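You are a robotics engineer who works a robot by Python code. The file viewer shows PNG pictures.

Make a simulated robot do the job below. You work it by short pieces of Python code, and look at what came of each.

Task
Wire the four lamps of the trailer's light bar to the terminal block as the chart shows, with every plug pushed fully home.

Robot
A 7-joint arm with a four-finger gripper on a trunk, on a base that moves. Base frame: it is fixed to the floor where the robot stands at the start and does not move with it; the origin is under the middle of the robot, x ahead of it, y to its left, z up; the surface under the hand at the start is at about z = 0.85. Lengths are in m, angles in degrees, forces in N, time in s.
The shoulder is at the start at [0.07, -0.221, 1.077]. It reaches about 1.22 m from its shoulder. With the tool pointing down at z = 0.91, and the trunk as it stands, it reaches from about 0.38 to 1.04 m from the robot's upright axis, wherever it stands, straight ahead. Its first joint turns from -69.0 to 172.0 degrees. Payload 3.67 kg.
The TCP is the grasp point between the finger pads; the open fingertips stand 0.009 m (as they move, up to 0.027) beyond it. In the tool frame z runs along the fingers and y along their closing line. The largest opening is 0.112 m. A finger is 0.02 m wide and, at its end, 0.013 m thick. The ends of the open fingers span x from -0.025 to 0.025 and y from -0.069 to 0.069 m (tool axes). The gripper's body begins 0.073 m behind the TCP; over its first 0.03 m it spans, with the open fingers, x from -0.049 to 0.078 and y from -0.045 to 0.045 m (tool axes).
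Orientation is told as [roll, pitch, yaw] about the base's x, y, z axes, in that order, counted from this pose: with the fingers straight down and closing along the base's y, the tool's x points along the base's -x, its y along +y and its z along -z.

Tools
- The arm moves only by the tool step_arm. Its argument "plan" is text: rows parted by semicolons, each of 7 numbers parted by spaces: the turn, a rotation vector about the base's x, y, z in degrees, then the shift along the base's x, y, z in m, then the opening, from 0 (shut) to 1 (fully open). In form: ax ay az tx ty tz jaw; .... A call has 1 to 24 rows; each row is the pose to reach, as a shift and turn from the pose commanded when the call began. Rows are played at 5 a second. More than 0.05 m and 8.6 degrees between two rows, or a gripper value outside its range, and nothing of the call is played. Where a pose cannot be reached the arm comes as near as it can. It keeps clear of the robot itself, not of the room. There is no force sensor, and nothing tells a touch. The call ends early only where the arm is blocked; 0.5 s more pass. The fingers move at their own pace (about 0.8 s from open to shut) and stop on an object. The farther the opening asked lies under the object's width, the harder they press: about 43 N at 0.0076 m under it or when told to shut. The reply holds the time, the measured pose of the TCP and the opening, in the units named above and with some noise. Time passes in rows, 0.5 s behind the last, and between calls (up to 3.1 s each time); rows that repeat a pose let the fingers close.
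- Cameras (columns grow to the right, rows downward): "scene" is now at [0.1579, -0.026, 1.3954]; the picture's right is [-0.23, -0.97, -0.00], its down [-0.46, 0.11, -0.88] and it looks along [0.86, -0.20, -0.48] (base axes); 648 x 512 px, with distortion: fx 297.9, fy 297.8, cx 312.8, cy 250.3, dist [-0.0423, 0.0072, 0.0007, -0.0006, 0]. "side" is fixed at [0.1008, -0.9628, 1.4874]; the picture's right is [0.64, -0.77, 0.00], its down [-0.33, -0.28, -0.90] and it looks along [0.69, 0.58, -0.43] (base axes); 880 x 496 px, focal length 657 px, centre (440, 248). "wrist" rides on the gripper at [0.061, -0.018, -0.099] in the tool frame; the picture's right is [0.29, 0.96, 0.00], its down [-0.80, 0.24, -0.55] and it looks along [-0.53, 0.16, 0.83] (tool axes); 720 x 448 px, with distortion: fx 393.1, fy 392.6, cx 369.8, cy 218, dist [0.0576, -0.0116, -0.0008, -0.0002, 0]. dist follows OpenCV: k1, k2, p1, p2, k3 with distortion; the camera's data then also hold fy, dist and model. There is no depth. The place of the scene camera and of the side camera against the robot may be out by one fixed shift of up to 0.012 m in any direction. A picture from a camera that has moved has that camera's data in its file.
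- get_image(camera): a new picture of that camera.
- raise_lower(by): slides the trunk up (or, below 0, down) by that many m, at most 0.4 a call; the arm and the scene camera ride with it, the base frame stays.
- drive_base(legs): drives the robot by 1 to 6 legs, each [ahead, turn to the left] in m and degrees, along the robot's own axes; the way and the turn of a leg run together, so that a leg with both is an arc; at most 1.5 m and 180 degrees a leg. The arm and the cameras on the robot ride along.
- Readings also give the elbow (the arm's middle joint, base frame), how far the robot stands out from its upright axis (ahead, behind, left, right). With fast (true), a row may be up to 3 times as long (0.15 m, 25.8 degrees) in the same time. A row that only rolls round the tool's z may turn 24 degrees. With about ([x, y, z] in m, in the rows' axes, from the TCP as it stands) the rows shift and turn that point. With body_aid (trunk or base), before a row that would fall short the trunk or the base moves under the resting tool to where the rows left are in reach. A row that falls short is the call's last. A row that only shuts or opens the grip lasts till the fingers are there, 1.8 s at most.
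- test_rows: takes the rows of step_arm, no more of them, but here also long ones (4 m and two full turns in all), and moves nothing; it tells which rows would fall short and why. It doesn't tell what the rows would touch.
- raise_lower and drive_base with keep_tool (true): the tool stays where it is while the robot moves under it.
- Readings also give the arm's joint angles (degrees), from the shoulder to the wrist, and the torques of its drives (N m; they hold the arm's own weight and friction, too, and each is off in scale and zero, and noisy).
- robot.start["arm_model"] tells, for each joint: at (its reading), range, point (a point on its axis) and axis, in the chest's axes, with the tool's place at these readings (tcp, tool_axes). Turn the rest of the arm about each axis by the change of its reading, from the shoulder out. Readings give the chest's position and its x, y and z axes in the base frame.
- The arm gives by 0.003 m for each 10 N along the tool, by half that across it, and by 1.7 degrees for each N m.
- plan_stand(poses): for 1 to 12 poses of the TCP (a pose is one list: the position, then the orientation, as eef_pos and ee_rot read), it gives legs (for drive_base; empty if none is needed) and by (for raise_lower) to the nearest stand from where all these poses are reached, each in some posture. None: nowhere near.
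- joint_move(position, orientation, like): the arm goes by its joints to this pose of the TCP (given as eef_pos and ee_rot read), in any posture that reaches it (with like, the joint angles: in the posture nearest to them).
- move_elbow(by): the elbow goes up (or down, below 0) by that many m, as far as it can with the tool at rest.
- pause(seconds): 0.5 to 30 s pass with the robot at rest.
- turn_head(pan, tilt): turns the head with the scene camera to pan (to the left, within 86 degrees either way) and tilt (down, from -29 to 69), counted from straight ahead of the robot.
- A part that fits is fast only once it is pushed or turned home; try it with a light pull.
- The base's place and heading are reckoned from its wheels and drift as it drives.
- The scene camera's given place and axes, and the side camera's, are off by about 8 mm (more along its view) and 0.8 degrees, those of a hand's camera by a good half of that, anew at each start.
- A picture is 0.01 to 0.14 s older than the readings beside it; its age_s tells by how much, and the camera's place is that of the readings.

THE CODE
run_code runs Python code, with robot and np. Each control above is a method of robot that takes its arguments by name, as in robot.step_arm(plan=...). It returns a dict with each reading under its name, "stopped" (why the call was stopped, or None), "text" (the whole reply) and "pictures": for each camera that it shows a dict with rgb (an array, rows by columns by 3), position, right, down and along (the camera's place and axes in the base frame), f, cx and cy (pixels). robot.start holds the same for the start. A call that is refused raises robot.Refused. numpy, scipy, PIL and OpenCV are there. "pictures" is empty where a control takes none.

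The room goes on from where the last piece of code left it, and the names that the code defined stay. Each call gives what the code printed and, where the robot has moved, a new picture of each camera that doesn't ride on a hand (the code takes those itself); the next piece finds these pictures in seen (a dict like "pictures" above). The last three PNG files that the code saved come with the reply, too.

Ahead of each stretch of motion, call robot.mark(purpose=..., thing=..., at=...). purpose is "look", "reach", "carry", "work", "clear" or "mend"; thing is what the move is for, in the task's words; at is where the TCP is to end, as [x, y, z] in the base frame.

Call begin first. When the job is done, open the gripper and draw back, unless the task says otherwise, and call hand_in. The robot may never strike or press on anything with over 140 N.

Request:
begin()

```text
The code runs in /workdir/runs/start0.
time: 0.0
eef_pos: [0.5911, -0.4347, 1.2289]
ee_rot: [0.0, 0.1, 0.0]
finger_gap: 0.1119
joint angles: [169.6, -4.9, -29.5, 103.8, 10.0, -69.8, -32.0]
joint torques: [19.38, -9.12, -6.6, -11.37, 0.04, -0.02, -0.04]
elbow: [0.1944, -0.1977, 1.5813]
trunk travel left (down, up): [-0.525, 0.315]
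robot x, y, heading: [0.0009, -0.0021, 0.2]
stands out: [0.654, 0.28, 0.3, 0.513]
chest position: [-0.0004, -0.0002, 1.0772]
chest axes: [[1.0, 0.0, -0.0001], [0.0, 1.0, 0.0002], [0.0001, -0.0002, 1.0]]
head pan, tilt: [-13.4, 28.4]
at 0 s; pictures: scene, side
```

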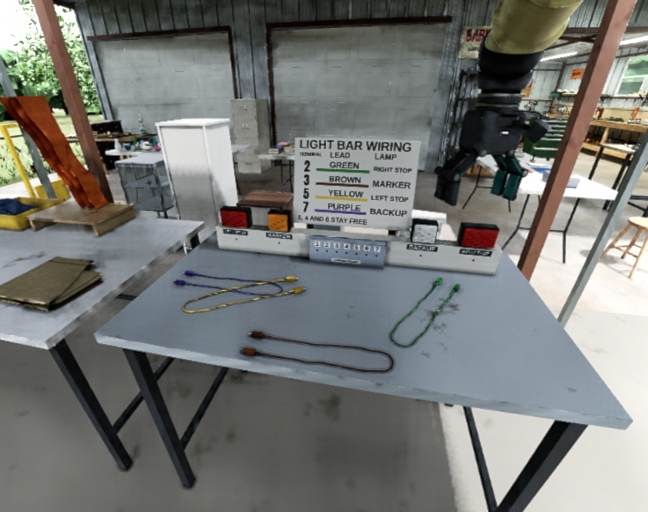

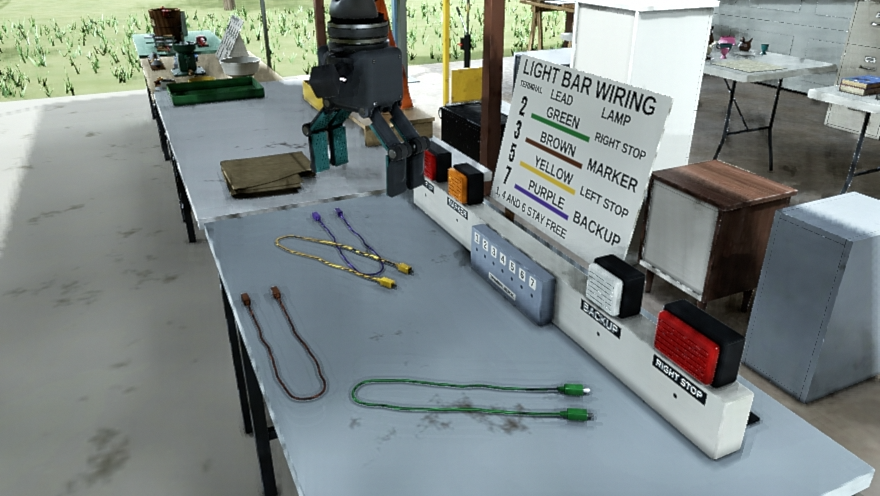

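```python
import json,cv2
from PIL import Image
s=robot.start
for k,v in s.items():
    if k=='pictures':
        for c,p in v.items():
            print(c,{a:(b if a!='rgb' else b.shape) for a,b in p.items()})
    else: print(k,v)
def save(img,name,box=None,sc=1):
    im=Image.fromarray(img)
    if box: im=im.crop(box)
    im=im.resize((int(im.width*sc),int(im.height*sc)),Image.BICUBIC)
    im.save(name)
P0=s['pictures']
save(P0['scene']['rgb'],'a.png',(160,120,520,390),4)
save(P0['side']['rgb'],'b.png',(400,40,780,470),3)
w=robot.get_image(camera='wrist')
print(w.keys()); print(w['text'])
save(w['pictures']['wrist']['rgb'],'c.png',None,2)
print([m for m in dir(robot) if not m.startswith('_')])
```

```text
stopped None
text time: 0.0
eef_pos: [0.5911, -0.4347, 1.2289]
ee_rot: [0.0, 0.1, 0.0]
finger_gap: 0.1119
joint angles: [169.6, -4.9, -29.5, 103.8, 10.0, -69.8, -32.0]
joint torques: [19.38, -9.12, -6.6, -11.37, 0.04, -0.02, -0.04]
elbow: [0.1944, -0.1977, 1.5813]
trunk travel left (down, up): [-0.525, 0.315]
robot x, y, heading: [0.0009, -0.0021, 0.2]
stands out: [0.654, 0.28, 0.3, 0.513]
chest position: [-0.0004, -0.0002, 1.0772]
chest axes: [[1.0, 0.0, -0.0001], [0.0, 1.0, 0.0002], [0.0001, -0.0002, 1.0]]
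head pan, tilt: [-13.4, 28.4]
time 0.0
eef_pos [0.5911, -0.4347, 1.2289]
ee_rot [0.0, 0.1, 0.0]
finger_gap 0.1119
joint angles [169.6, -4.9, -29.5, 103.8, 10.0, -69.8, -32.0]
joint torques [19.38, -9.12, -6.6, -11.37, 0.04, -0.02, -0.04]
elbow [0.1944, -0.1977, 1.5813]
trunk travel left (down, up) [-0.525, 0.315]
robot x, y, heading [0.0009, -0.0021, 0.2]
stands out [0.654, 0.28, 0.3, 0.513]
chest position [-0.0004, -0.0002, 1.0772]
chest axes [[1.0, 0.0, -0.0001], [0.0, 1.0, 0.0002], [0.0001, -0.0002, 1.0]]
head pan, tilt [-13.4, 28.4]
scene {'position': array([ 0.1579, -0.026 ,  1.3954]), 'right': array([-2.325e-01, -9.726e-01, -2.000e-04]), 'down': array([-0.4625,  0.1107, -0.8797]), 'along': array([ 0.8556, -0.2044, -0.4756]), 'f': 297.9, 'cx': 312.8, 'cy': 250.3, 'fy': 297.8, 'dist': array([-0.0423,  0.0072,  0.0007, -0.0006,  0.    ]), 'model': 'radial', 'age_s': 0.111, 'rgb': (512, 648, 3)}
wrist {'position': array([ 0.5302, -0.4533,  1.3289]), 'right': array([-2.879e-01,  9.576e-01, -3.000e-04]), 'down': array([0.7964, 0.2397, 0.5552]), 'along': array([ 0.5318,  0.1595, -0.8316]), 'f': 393.1, 'cx': 369.8, 'cy': 218.0, 'fy': 392.6, 'dist': array([ 0.0576, -0.0116, -0.0008, -0.0002,  0.    ]), 'model': 'radial', 'age_s': 0.115, 'rgb': (448, 720, 3)}
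side {'position': array([ 0.1008, -0.9628,  1.4874]), 'right': array([ 0.6381, -0.7699,  0.    ]), 'down': array([-0.3335, -0.2764, -0.9013]), 'along': array([ 0.6939,  0.5752, -0.4332]), 'f': 657.2, 'cx': 440.0, 'cy': 248.0, 'age_s': 0.129, 'rgb': (496, 880, 3)}
arm_model {'at': [169.6, -4.92, -29.5, 103.75, 9.96, -69.8, -31.97], 'range': [[-66.0, 170.0], [-23.0, 147.0], [-147.0, 147.0], [2.0, 144.0], [-164.0, 164.0], [-115.0, 115.0], [-172.0, 172.0]], 'point': [[0.0699, -0.136, 0.0001], [0.0699, -0.2213, 0.0001], [0.098, -0.2079, 0.153], [0.195, -0.1946, 0.5054], [0.3312, -0.2721, 0.4862], [0.5911, -0.4344, 0.3736], [0.5911, -0.4344, 0.3186]], 'axis': [[0.0, -1.0, 0.0002], [0.9836, 0.0, -0.1805], [0.1799, 0.0859, 0.9799], [0.4709, 0.8671, -0.1624], [0.7962, -0.497, -0.3451], [-0.5295, -0.8483, 0.0], [0.0002, -0.0001, -1.0]], 'slides': [False, False, False, False, False, False, False], 'tcp': [0.5911, -0.4344, 0.1521], 'tool_axes': [[-1.0, 0.0001, -0.0002], [0.0001, 1.0, -0.0001], [0.0002, -0.0001, -1.0]]}
dict_keys(['stopped', 'text', 'taken', 'pictures'])
taken
['Refused', 'start']
at 0 s; pictures: a.png, b.png, c.png
```

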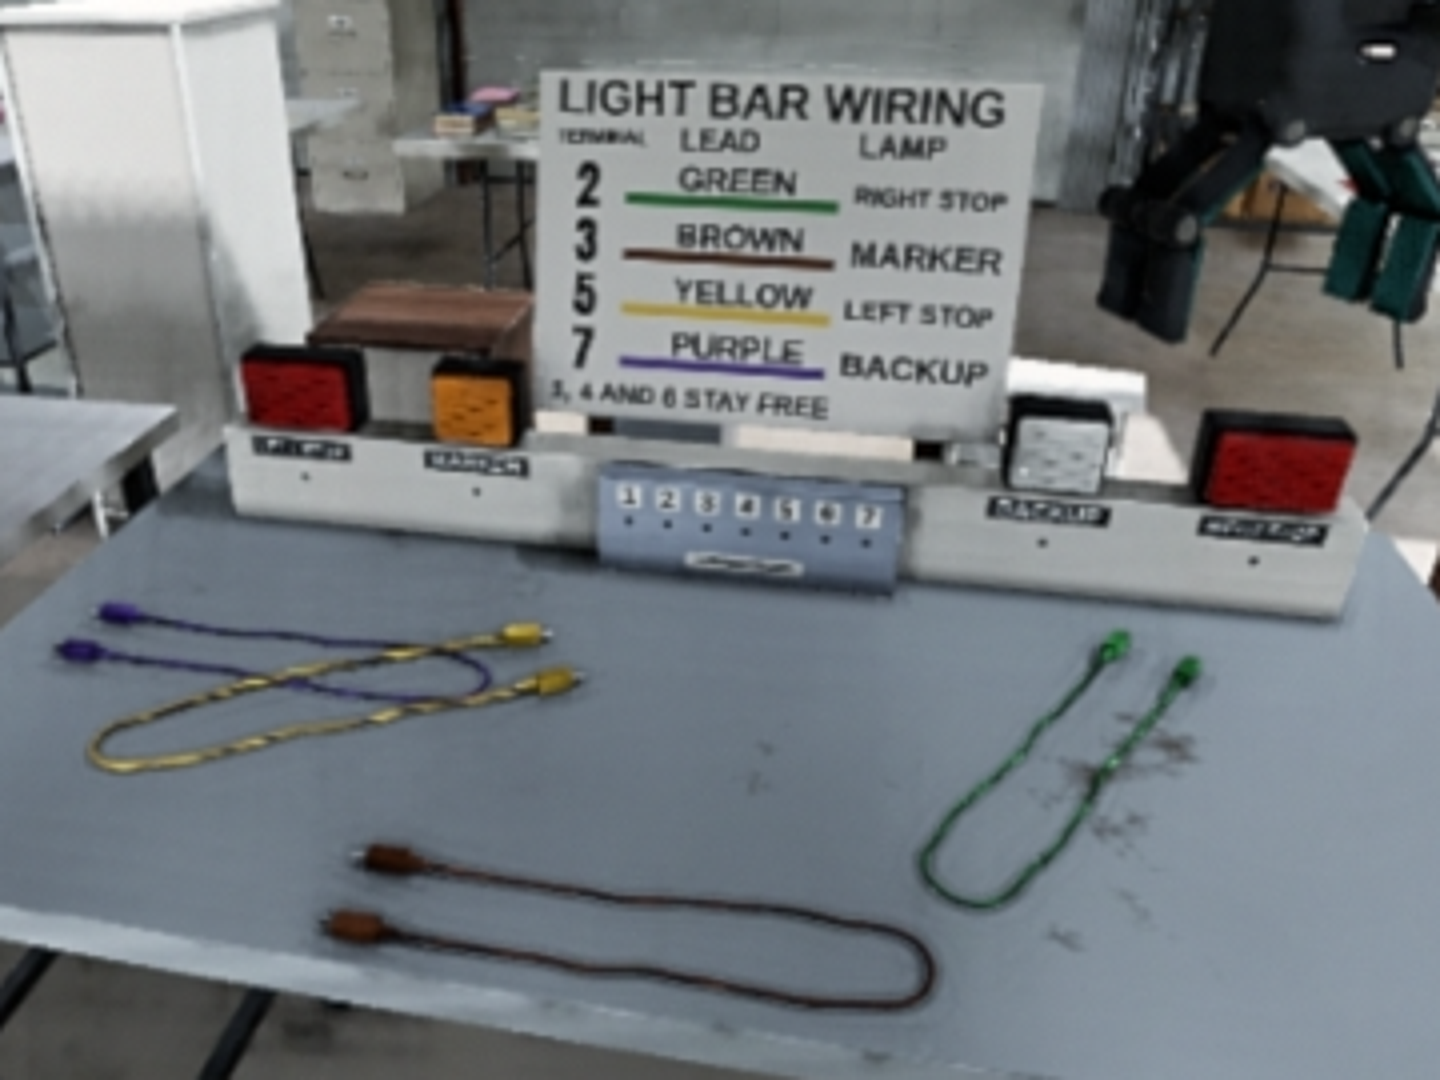

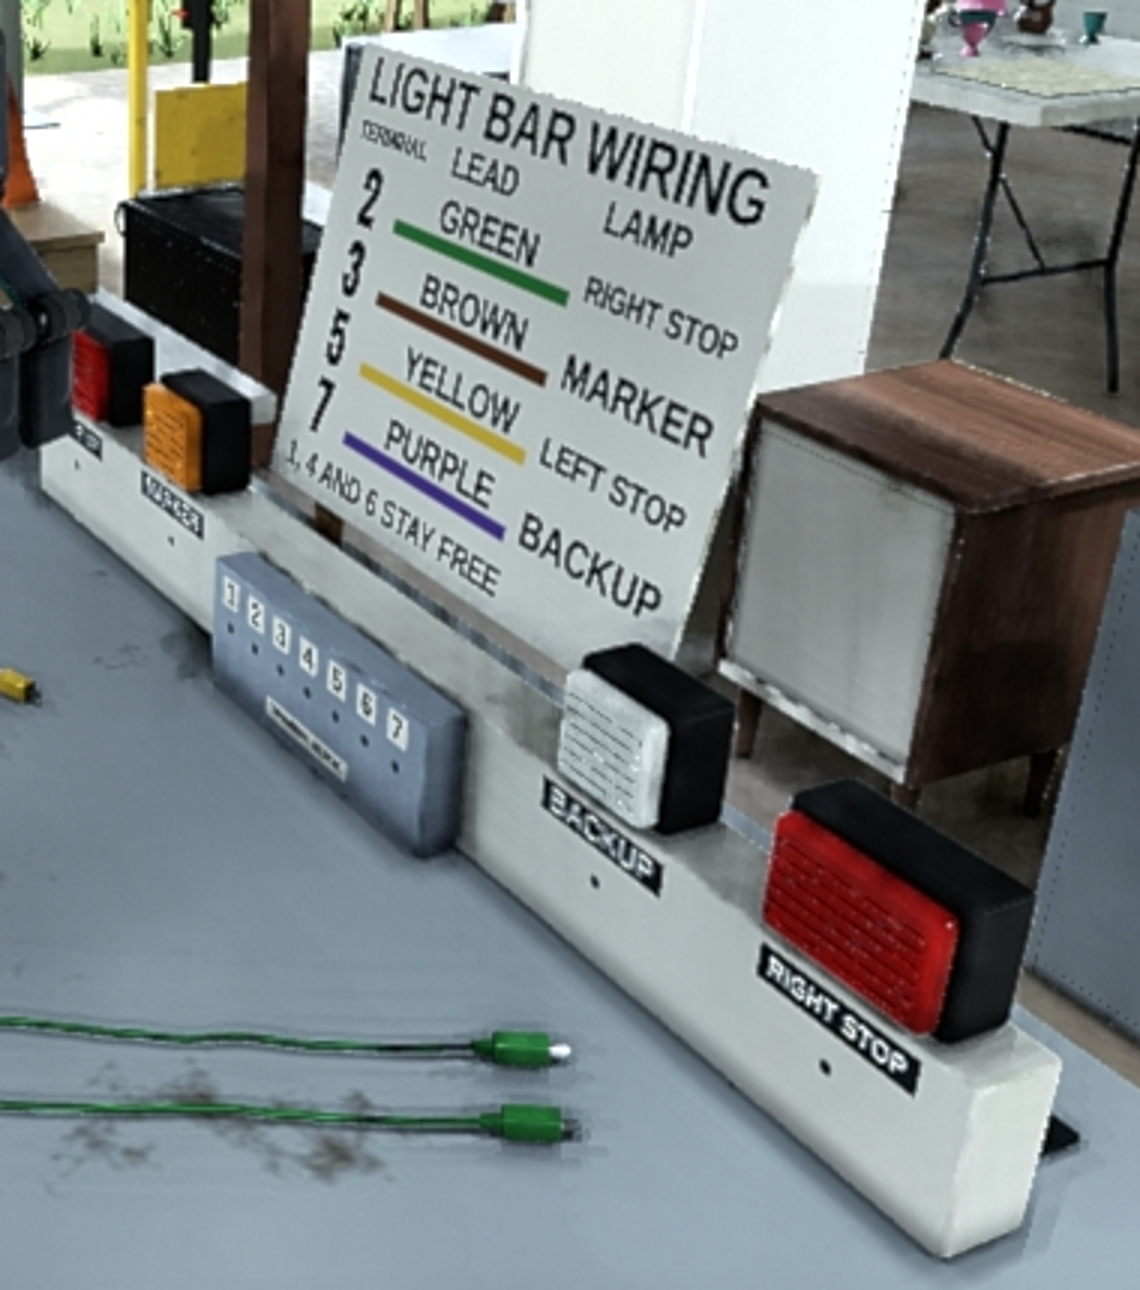

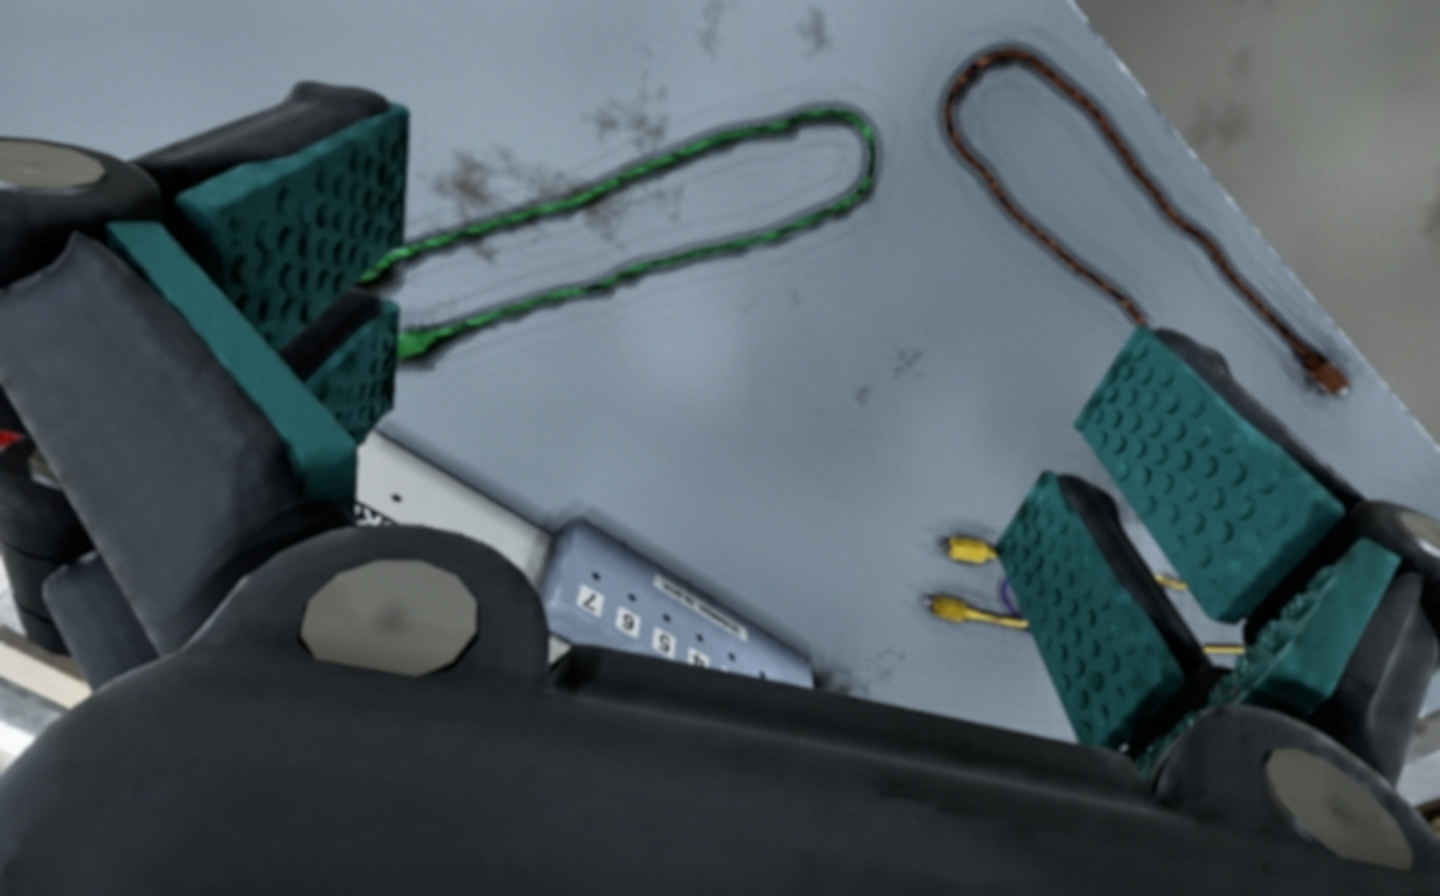

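```python
from scipy.spatial.transform import Rotation as Rot
from scipy.optimize import least_squares
np.set_printoptions(precision=4,suppress=True,linewidth=150)
def grab(cam,n=4):
    ps=[robot.get_image(camera=cam)['pictures'][cam] for _ in range(n)]
    p=dict(ps[-1]); p['rgb']=np.mean([q['rgb'].astype(float) for q in ps],0).round().astype(np.uint8)
    for k in ['position','right','down','along']:
        p[k]=np.mean([np.array(q[k]) for q in ps],0)
    return p
def Kd(p):
    K=np.array([[p['f'],0,p['cx']],[0,p.get('fy',p['f']),p['cy']],[0,0,1.]])
    d=np.array(p.get('dist',np.zeros(5)),float)
    return K,d
def Rc(p):
    M=np.array([p['right'],p['down'],p['along']],float).T
    u,_,v=np.linalg.svd(M); return u@v
def ray(p,uv):
    K,d=Kd(p)
    n=cv2.undistortPointsIter(np.array([[uv]],float),K,d,None,None,(3,50,1e-9))[0,0]
    v=Rc(p)@np.array([n[0],n[1],1.]); return np.array(p['position'],float),v/np.linalg.norm(v)
def proj(p,X):
    K,d=Kd(p); X=np.atleast_2d(np.array(X,float))
    Xc=(X-np.array(p['position']))@Rc(p)
    return cv2.projectPoints(Xc,np.zeros(3),np.zeros(3),K,d)[0][:,0]
def onz(p,uv,z):
    o,v=ray(p,uv); return o+v*(z-o[2])/v[2]
def tri(obs):
    A=np.zeros((3,3));b=np.zeros(3);rs=[]
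    for p,uv in obs:
        o,v=ray(p,uv);M=np.eye(3)-np.outer(v,v);A+=M;b+=M@o;rs.append((o,M))
    X=np.linalg.solve(A,b); return X,[round(float(np.linalg.norm(M@(X-o))),4) for o,M in rs]
from PIL import ImageDraw
def crop(p,name,box,sc,grid=None,pts=None):
    img=p['rgb'] if isinstance(p,dict) else p
    im=Image.fromarray(img).crop(box); im=im.resize((int(im.width*sc),int(im.height*sc)),Image.BICUBIC)
    d=ImageDraw.Draw(im)
    if grid:
        for x in range((box[0]//grid+1)*grid,box[2],grid):
            X=(x-box[0]+.5)*sc; d.line([X,0,X,8],fill=(255,255,0)); d.text((X+2,8),str(x),fill=(255,255,0))
        for y in range((box[1]//grid+1)*grid,box[3],grid):
            Y=(y-box[1]+.5)*sc; d.line([0,Y,8,Y],fill=(255,255,0)); d.text((10,Y-5),str(y),fill=(255,255,0))
    if pts is not None:
        for u,v in pts:
            X=(u-box[0]+.5)*sc;Y=(v-box[1]+.5)*sc
            d.line([X-5,Y,X+5,Y],fill=(255,0,255));d.line([X,Y-5,X,Y+5],fill=(255,0,255))
    if name: im.save(name)
    return im
S0=grab('scene',6);D0=grab('side',6);W0=grab('wrist',6)
print(S0['position'],W0['position'])
def dark(p,uv,r=3):
    g=p['rgb'].astype(float).mean(2);u,v=int(round(uv[0])),int(round(uv[1]))
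    for it in range(2):
        w=g[v-r:v+r+1,u-r:u+r+1]; bg=np.median(np.r_[w[0],w[-1],w[:,0],w[:,-1]])
        m=np.clip(bg-w-0.3*(bg-w.min()),0,None); yy,xx=np.mgrid[v-r:v+r+1,u-r:u+r+1]
        c=np.array([(m*xx).sum(),(m*yy).sum()])/m.sum(); u,v=int(round(c[0])),int(round(c[1]))
    return c
sc_pts=dict(LS=(305,477),MK=(476,491),T1=(628,521),T2=(667,525),T3=(706,528),T4=(745,532),T5=(785,536),T6=(825,539),T7=(866,543),BK=(1042,542),RS=(1253,561))
sd_pts=dict(LS=(77,465),MK=(171,541),T1=(230,628),T2=(254,649),T3=(280,670),T4=(307,693),T5=(335,717),T6=(364,741),T7=(395,767),BK=(595,882),RS=(825,1067))
wr_pts=dict(BK=(396,497),T7=(596,576),T6=(632,597),T5=(666,618),T4=(699,637),T3=(731,657))
OBS0={}
for k in sc_pts:
    a=dark(S0,(160+sc_pts[k][0]/4-.5,120+sc_pts[k][1]/4-.5),2); b=dark(D0,(400+sd_pts[k][0]/3-.5,40+sd_pts[k][1]/3-.5),3)
    obs=[(S0,a),(D0,b)]
    OBS0[k]=dict(scene=a,side=b)
    print(k,a,b,*tri(obs))
    if k in wr_pts:
        c=dark(W0,(wr_pts[k][0]/2-.5,wr_pts[k][1]/2-.5),4); OBS0[k]['wrist']=c; print('   w',c,*tri(obs+[(W0,c)]))
crop(S0,'a.png',(165,260,325,370),9,10)
crop(D0,'b.png',(230,195,430,315),7,10)
crop(D0,'c.png',(530,370,610,435),14,10)
```

```text
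[ 0.1579 -0.026   1.3954] [ 0.5302 -0.4533  1.3289]
LS [235.8433 238.6741] [425.0752 194.4596] [1.2299 0.0237 0.9007] [0.0105, 0.0105]
MK [278.6218 242.4638] [456.6695 219.7202] [ 1.1572 -0.1321  0.901 ] [0.0099, 0.0099]
T1 [316.6755 249.6962] [476.403  249.0757] [ 1.0654 -0.2556  0.9017] [0.0089, 0.0089]
T2 [326.465  250.5977] [484.4866 255.9122] [ 1.0497 -0.2873  0.9024] [0.0088, 0.0088]
T3 [336.3584 251.5427] [493.0379 262.9979] [ 1.0343 -0.3189  0.9028] [0.0089, 0.0089]
   w [365.4459 327.9533] [ 1.0246 -0.3178  0.9022] [0.0036, 0.0153, 0.0118]
T4 [345.9704 252.5175] [501.8889 270.3508] [ 1.0201 -0.3495  0.9027] [0.009, 0.009]
   w [349.4355 318.5202] [ 1.0107 -0.3483  0.902 ] [0.0038, 0.0152, 0.0116]
T5 [355.6894 253.4453] [511.3658 278.4528] [ 1.0064 -0.3804  0.902 ] [0.0086, 0.0086]
   w [332.8762 308.6234] [ 0.9972 -0.379   0.9012] [0.0034, 0.0148, 0.0115]
T6 [365.7779 254.3743] [521.0392 286.4924] [ 0.9912 -0.4116  0.9025] [0.0087, 0.0087]
   w [315.5481 298.3878] [ 0.9824 -0.4099  0.9017] [0.0035, 0.0148, 0.0114]
T7 [376.0362 255.3106] [531.3498 295.231 ] [ 0.9762 -0.4431  0.9027] [0.0085, 0.0085]
   w [297.5265 287.6702] [ 0.9677 -0.4411  0.9019] [0.0034, 0.0145, 0.0113]
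BK [420.1809 255.2549] [597.7709 333.4894] [ 0.9398 -0.5911  0.903 ] [0.0081, 0.0081]
   w [197.7843 248.6255] [ 0.933  -0.588   0.9015] [0.0032, 0.0139, 0.011]
RS [472.9342 259.7453] [674.6142 395.3114] [ 0.8666 -0.7463  0.9043] [0.0071, 0.0071]
at 0 s; pictures: a.png, b.png, c.png
```

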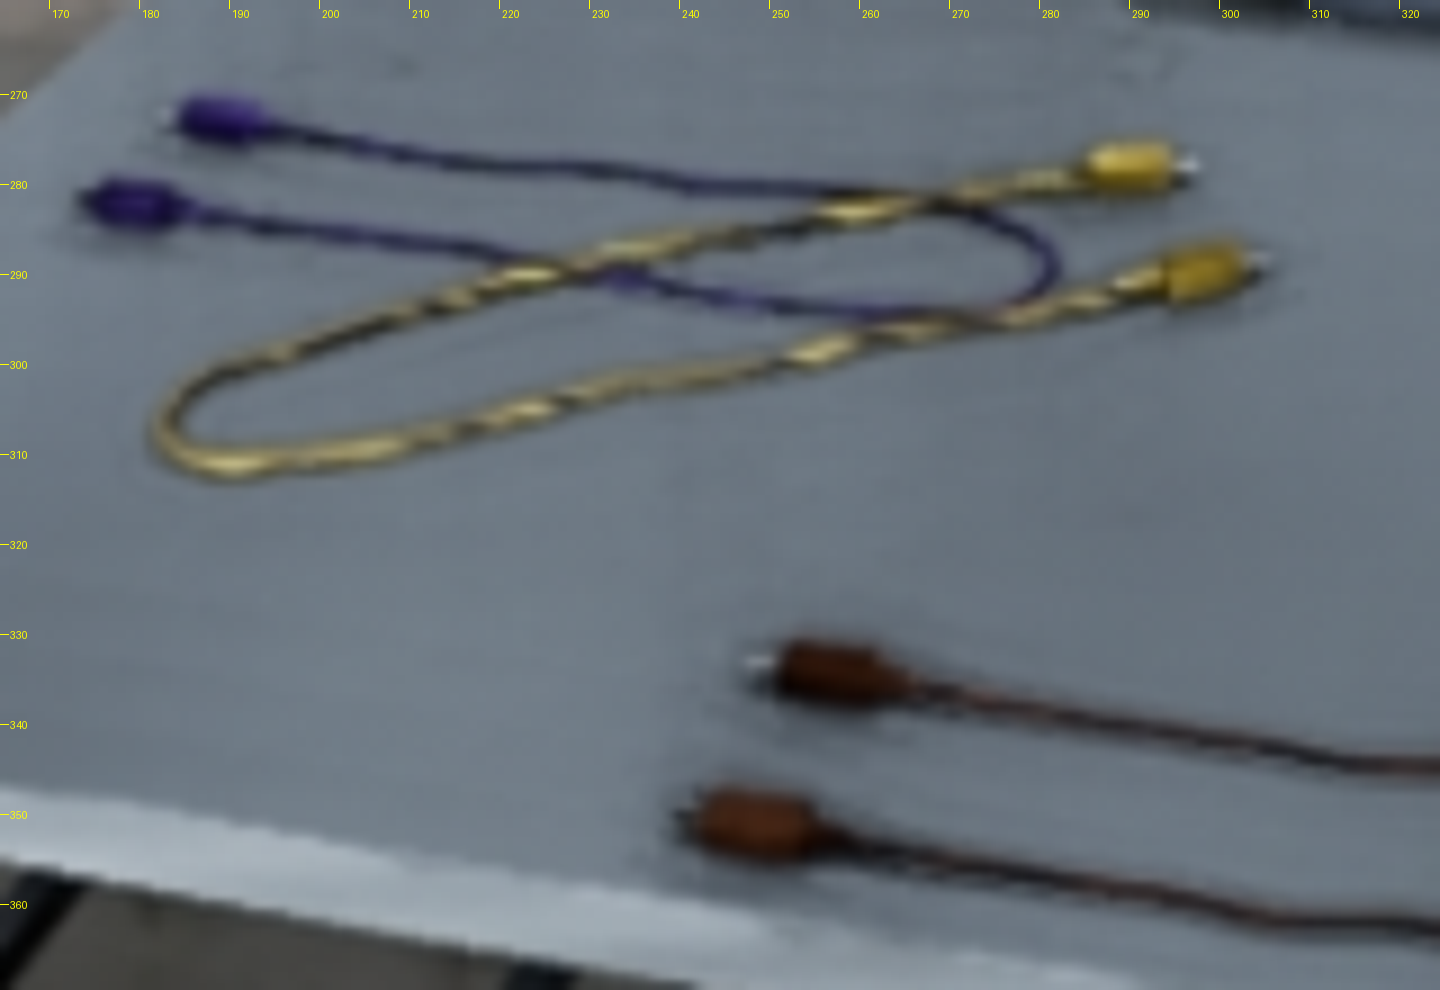

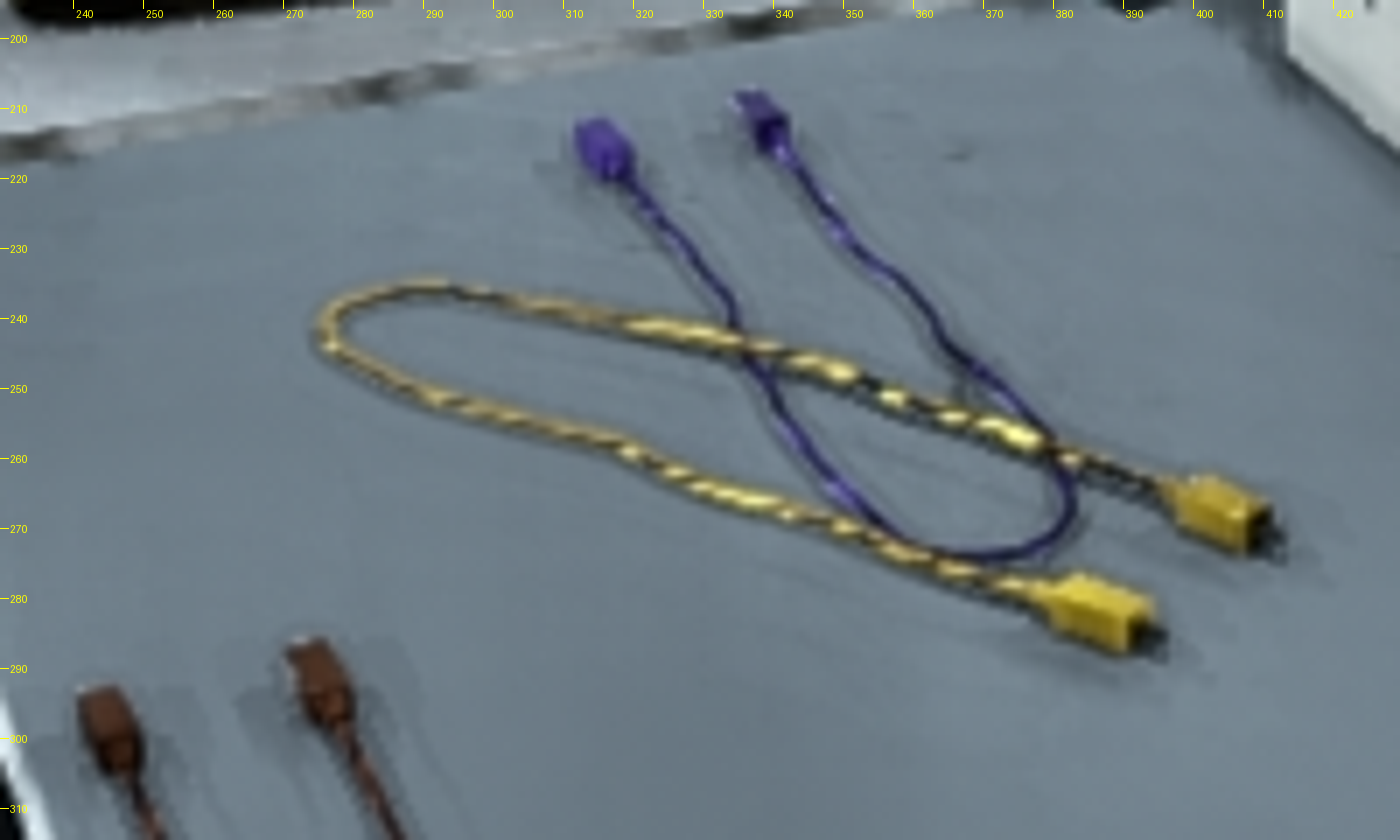

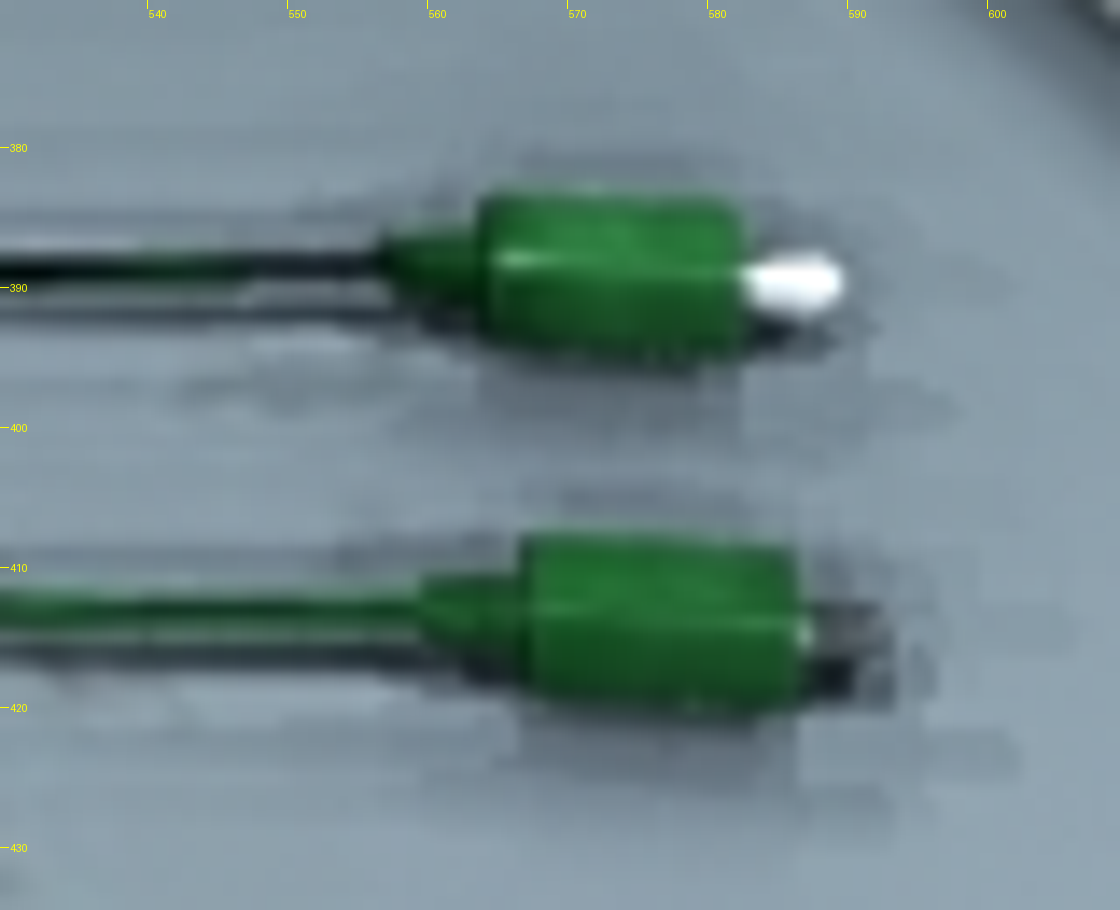

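```python
crop(S0,'a.png',(380,200,520,350),7,10)
crop(D0,'b.png',(570,240,770,470),5,10)
crop(W0,'c.png',(440,150,700,340),5,10)
```

```text
at 0 s; pictures: a.png, b.png, c.png
```

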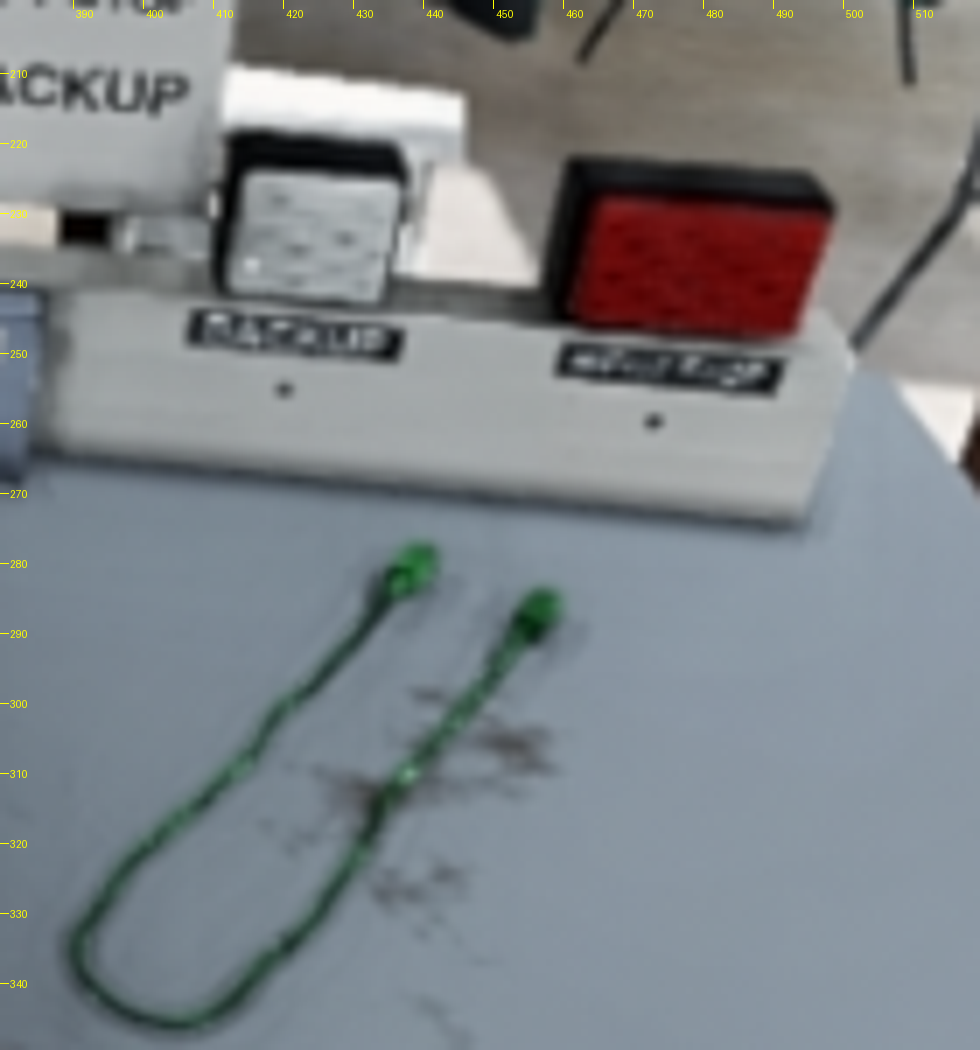

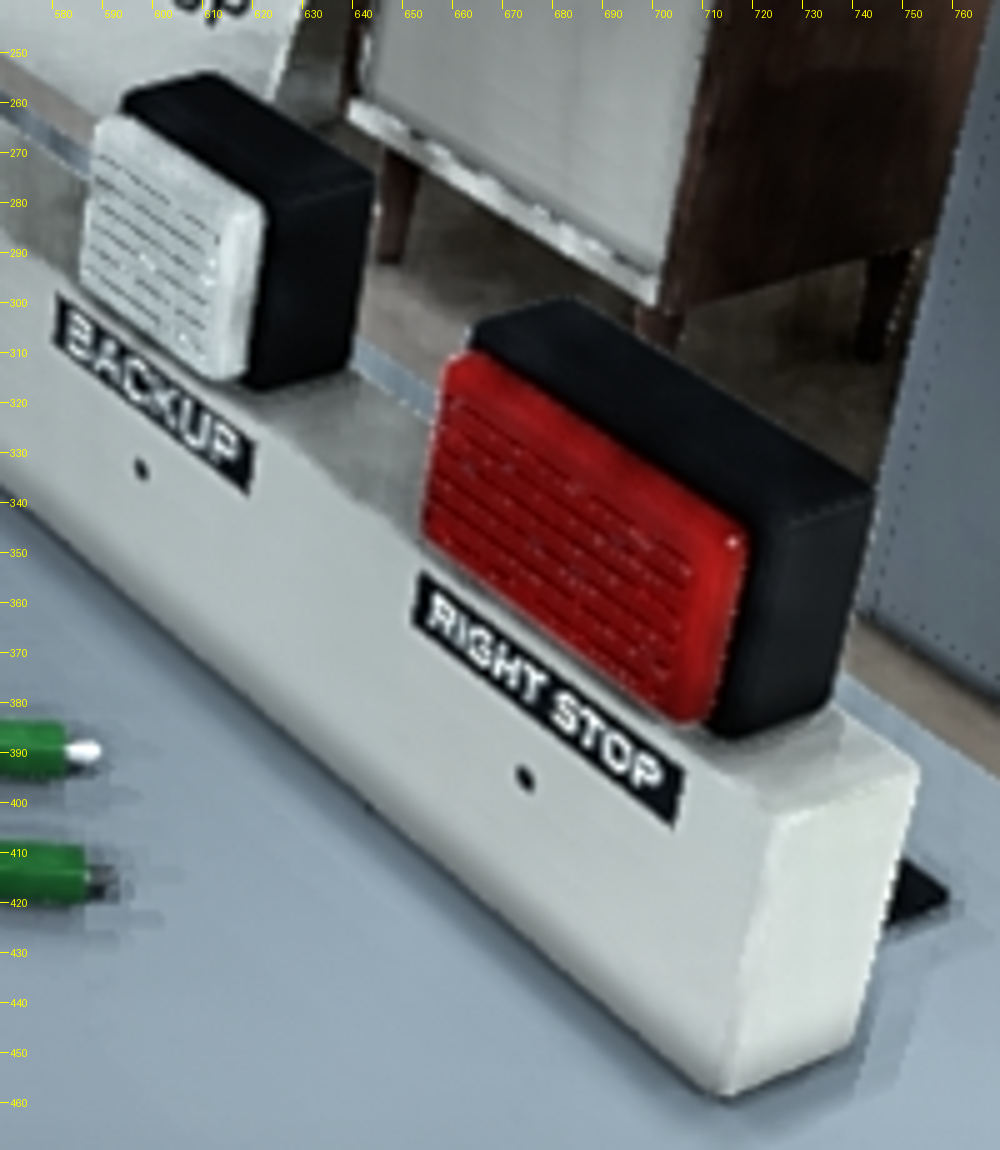

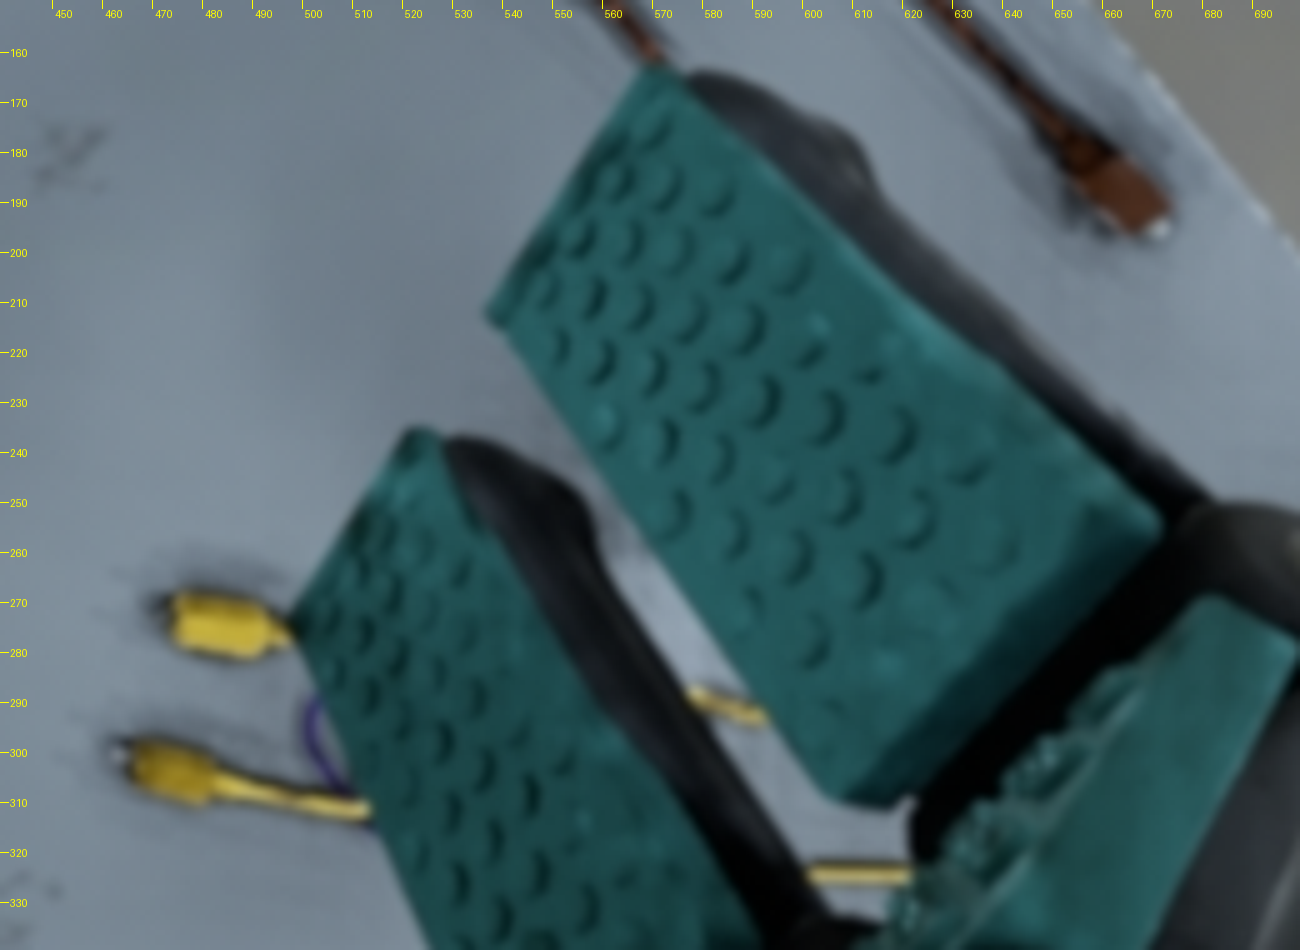

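```python
def adj(p,e):
    q=dict(p); R=Rc(p)@Rot.from_rotvec(e[3:]).as_matrix()
    q['position']=np.array(p['position'])+Rc(p)@e[:3]; q['right'],q['down'],q['along']=R.T; return q
pl_obs=dict(
 Y1=dict(scene=(290.3,278),side=(404,268),wrist=(474.5,303.8)),
 Y2=dict(scene=(298.3,289.8),side=(386.8,282.2),wrist=(483,274.5)),
 P1=dict(scene=(188.8,272.6),side=(338.3,211.8)),
 P2=dict(scene=(179.2,282.2),side=(316,216)),
 B1=dict(scene=(256.7,334.8),side=(275.3,291.6)),
 B2=dict(scene=(248.5,351.2),side=(245.3,298.3),wrist=(663.5,188)),
 G1=dict(scene=(437.5,281),side=(573.2,389.2)),
 G2=dict(scene=(455.8,287.5),side=(576.7,414.2)))
cams=dict(scene=S0,side=D0,wrist=W0)
names=list(OBS0)+list(pl_obs); allobs={**OBS0,**pl_obs}
X0=np.array([tri([(cams[c],uv) for c,uv in allobs[k].items()])[0] for k in names])
def res(x):
    e=x[:18].reshape(3,6); zt,zs=x[18:20]; X=x[20:].reshape(-1,3); r=[]
    cc={c:adj(cams[c],e[i]) for i,c in enumerate(cams)}
    for k,P in zip(names,X):
        for c,uv in allobs[k].items(): r+=list((proj(cc[c],P)[0]-uv)/(0.25 if k in OBS0 else 0.6))
        r.append((P[2]-(zs if k in OBS0 else zt+0.007))/0.0003)
    for i,(sp,sr) in enumerate([(0.008,0.6),(0.008,0.6),(0.003,0.35)]):
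        r+=list(e[i,:3]/sp)+list(e[i,3:]/np.radians(sr))
    r.append((zt-0.85)/0.005)
    return np.array(r)
sol=least_squares(res,np.r_[np.zeros(18),0.85,0.9,X0.ravel()],x_scale=0.01)
x=sol.x; print(sol.cost,x[:18].reshape(3,6),x[18:20])
E0=x[:18].reshape(3,6); PT=dict(zip(names,x[20:].reshape(-1,3)))
for k in names: print(k,PT[k])
S0a,D0a,W0a=[adj(cams[c],E0[i]) for i,c in enumerate(cams)]
t=PT['LS']-PT['RS'];t[2]=0;t/=np.linalg.norm(t);n=np.array([t[1],-t[0],0]);print('n',n,np.degrees(np.arctan2(n[1],n[0])))
for k in names: print(k,round(PT[k]@n,4),round(PT[k]@t,4))
zt=x[18]
for nm,a,b in [('lens TR',(496.5,230.5),(716,347.5)),('hous back TR',(494.5,225),(743,337.5)),('bar top corner',(501,251),(724,404)),('bar bottom',(494,274),(714,459))]:
    X,r=tri([(S0a,a),(D0a,b)]);print(nm,X,r,X@n,X@t)
for uv in [(96,334),(632,420),(300,368),(500,399)]:
    X=onz(S0a,uv,zt);print('edge',X,X@n,X@t)
for nm,a,b in [('Y1',(396,264.5),(412,271.5)),('Y2',(376,278.5),(395,285.5)),('G1',(557,388),(589,390)),('G2',(560,413),(592.5,414.5))]:
    A,B=onz(D0a,a,zt+.007),onz(D0a,b,zt+.007);print(nm,np.degrees(np.arctan2(*(B-A)[[1,0]])),np.linalg.norm(B-A))
for nm,a,b in [('Y1',(280,279.6),(297.5,277.8)),('Y2',(288,291.5),(305.5,288.6)),('P1',(200,274.8),(182.5,272)),('P2',(190,283.8),(173,281.7)),('B1',(270,337),(247.5,333.4)),('B2',(262,353.6),(240,350.3))]:
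    A,B=onz(S0a,a,zt+.007),onz(S0a,b,zt+.007);print(nm,np.degrees(np.arctan2(*(B-A)[[1,0]])),np.linalg.norm(B-A))
# top-down map
def topdown(p,name,xr=(0.35,1.35),yr=(-0.9,0.45),z=0.853,s=1000):
    xs=np.arange(xr[1],xr[0],-1/s);ys=np.arange(yr[1],yr[0],-1/s)
    XX,YY=np.meshgrid(xs,ys,indexing='ij');P=np.stack([XX,YY,np.full_like(XX,z)],-1).reshape(-1,3)
    Xc=(P-p['position'])@Rc(p);K,d=Kd(p);a=Xc[:,:2]/np.maximum(Xc[:,2:],1e-3);r2=(a**2).sum(1,keepdims=True)
    a2=a*(1+d[0]*r2+d[1]*r2**2); uv=(a2*[K[0,0],K[1,1]]+K[:2,2]).reshape(len(xs),len(ys),2).astype(np.float32)
    im=Image.fromarray(cv2.remap(p['rgb'],uv[...,0],uv[...,1],cv2.INTER_CUBIC));dr=ImageDraw.Draw(im)
    st=0.1 if s<=2000 else 0.02
    for X in np.arange(np.ceil(xr[0]/st)*st,xr[1],st): dr.line([0,(xr[1]-X)*s,10,(xr[1]-X)*s],fill='yellow');dr.text((12,(xr[1]-X)*s-5),'%.2f'%X,fill='yellow')
    for Y in np.arange(np.ceil(yr[0]/st)*st,yr[1],st): dr.line([(yr[1]-Y)*s,0,(yr[1]-Y)*s,10],fill='yellow');dr.text(((yr[1]-Y)*s+2,10),'%.2f'%Y,fill='yellow')
    if name: im.save(name)
    return im
topdown(S0a,'a.png');topdown(D0a,'b.png')
```

```text
7.98188809266345 [[ 0.0017  0.004   0.0034  0.0028 -0.0023  0.0016]
 [-0.004   0.0091  0.0046 -0.0055 -0.0065 -0.0007]
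 [-0.0002  0.0019 -0.0025 -0.0059 -0.0034 -0.0007]] [0.8472 0.8978]
LS [1.2109 0.0228 0.8978]
MK [ 1.1408 -0.131   0.8978]
T1 [ 1.0516 -0.2532  0.8978]
T2 [ 1.0369 -0.2843  0.8978]
T3 [ 1.0226 -0.3153  0.8979]
T4 [ 1.0086 -0.346   0.8979]
T5 [ 0.9944 -0.377   0.8977]
T6 [ 0.9801 -0.4078  0.8978]
T7 [ 0.9657 -0.4389  0.8978]
BK [ 0.9311 -0.5858  0.8978]
RS [ 0.8599 -0.7404  0.8979]
Y1 [ 0.9586 -0.1407  0.8542]
Y2 [ 0.8931 -0.1557  0.8542]
P1 [1.073  0.1844 0.8542]
P2 [1.0213 0.2072 0.8542]
B1 [ 0.7299 -0.018   0.8542]
B2 [0.6786 0.0048 0.8542]
G1 [ 0.8346 -0.6008  0.8541]
G2 [ 0.7877 -0.6334  0.8542]
n [ 0.9085 -0.4178  0.    ] -24.69625303918177
LS 1.0906 0.5266
MK 1.0912 0.3577
T1 1.0612 0.2093
T2 1.0608 0.1749
T3 1.0608 0.1408
T4 1.0609 0.107
T5 1.061 0.073
T6 1.0609 0.039
T7 1.0608 0.0047
BK 1.0907 -0.1432
RS 1.0906 -0.3134
Y1 0.9297 0.2727
Y2 0.8765 0.2317
P1 0.8978 0.6159
P2 0.8413 0.6149
B1 0.6707 0.2886
B2 0.6145 0.2879
G1 1.0093 -0.1972
G2 0.9803 -0.2464
lens TR [ 0.8427 -0.7836  1.0068] [0.0014, 0.0014] 1.093055778981884 -0.3598279475165337
hous back TR [ 0.8763 -0.8043  1.0113] [0.0004, 0.0004] 1.1321408862369697 -0.364613165771667
bar top corner [ 0.8277 -0.8104  0.9398] [0.0002, 0.0002] 1.0906296186525641 -0.3904641835927543
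bar bottom [ 0.8281 -0.8138  0.8508] [0.0, 0.0] 1.0923989920537487 -0.39338865555308655
edge [0.8317 0.3873 0.8472] 0.5938060646277514 0.6993590603678409
edge [ 0.3322 -0.6958  0.8472] 0.5925518144957989 -0.4933770270608534
edge [ 0.6102 -0.1046  0.8472] 0.5981215746074738 0.1599626786769645
edge [ 0.436  -0.4814  0.8472] 0.597247333595045 -0.2552326664419448
Y1 -92.04922348884129 0.0459445879655082
Y2 -85.86282770596783 0.0485025912918249
G1 -55.91409977290243 0.04739611262436959
G2 -54.16570308062909 0.04580014741709738
Y1 -92.95122427681378 0.056802298809800915
Y2 -87.64495027399214 0.05471081601690431
P1 61.80189445076893 0.06794226490853854
P2 65.5279365578998 0.0607608766541362
B1 64.66888908443055 0.059479754180338774
B2 66.19521333032085 0.05422373291567182
at 0 s; pictures: a.png, b.png
```

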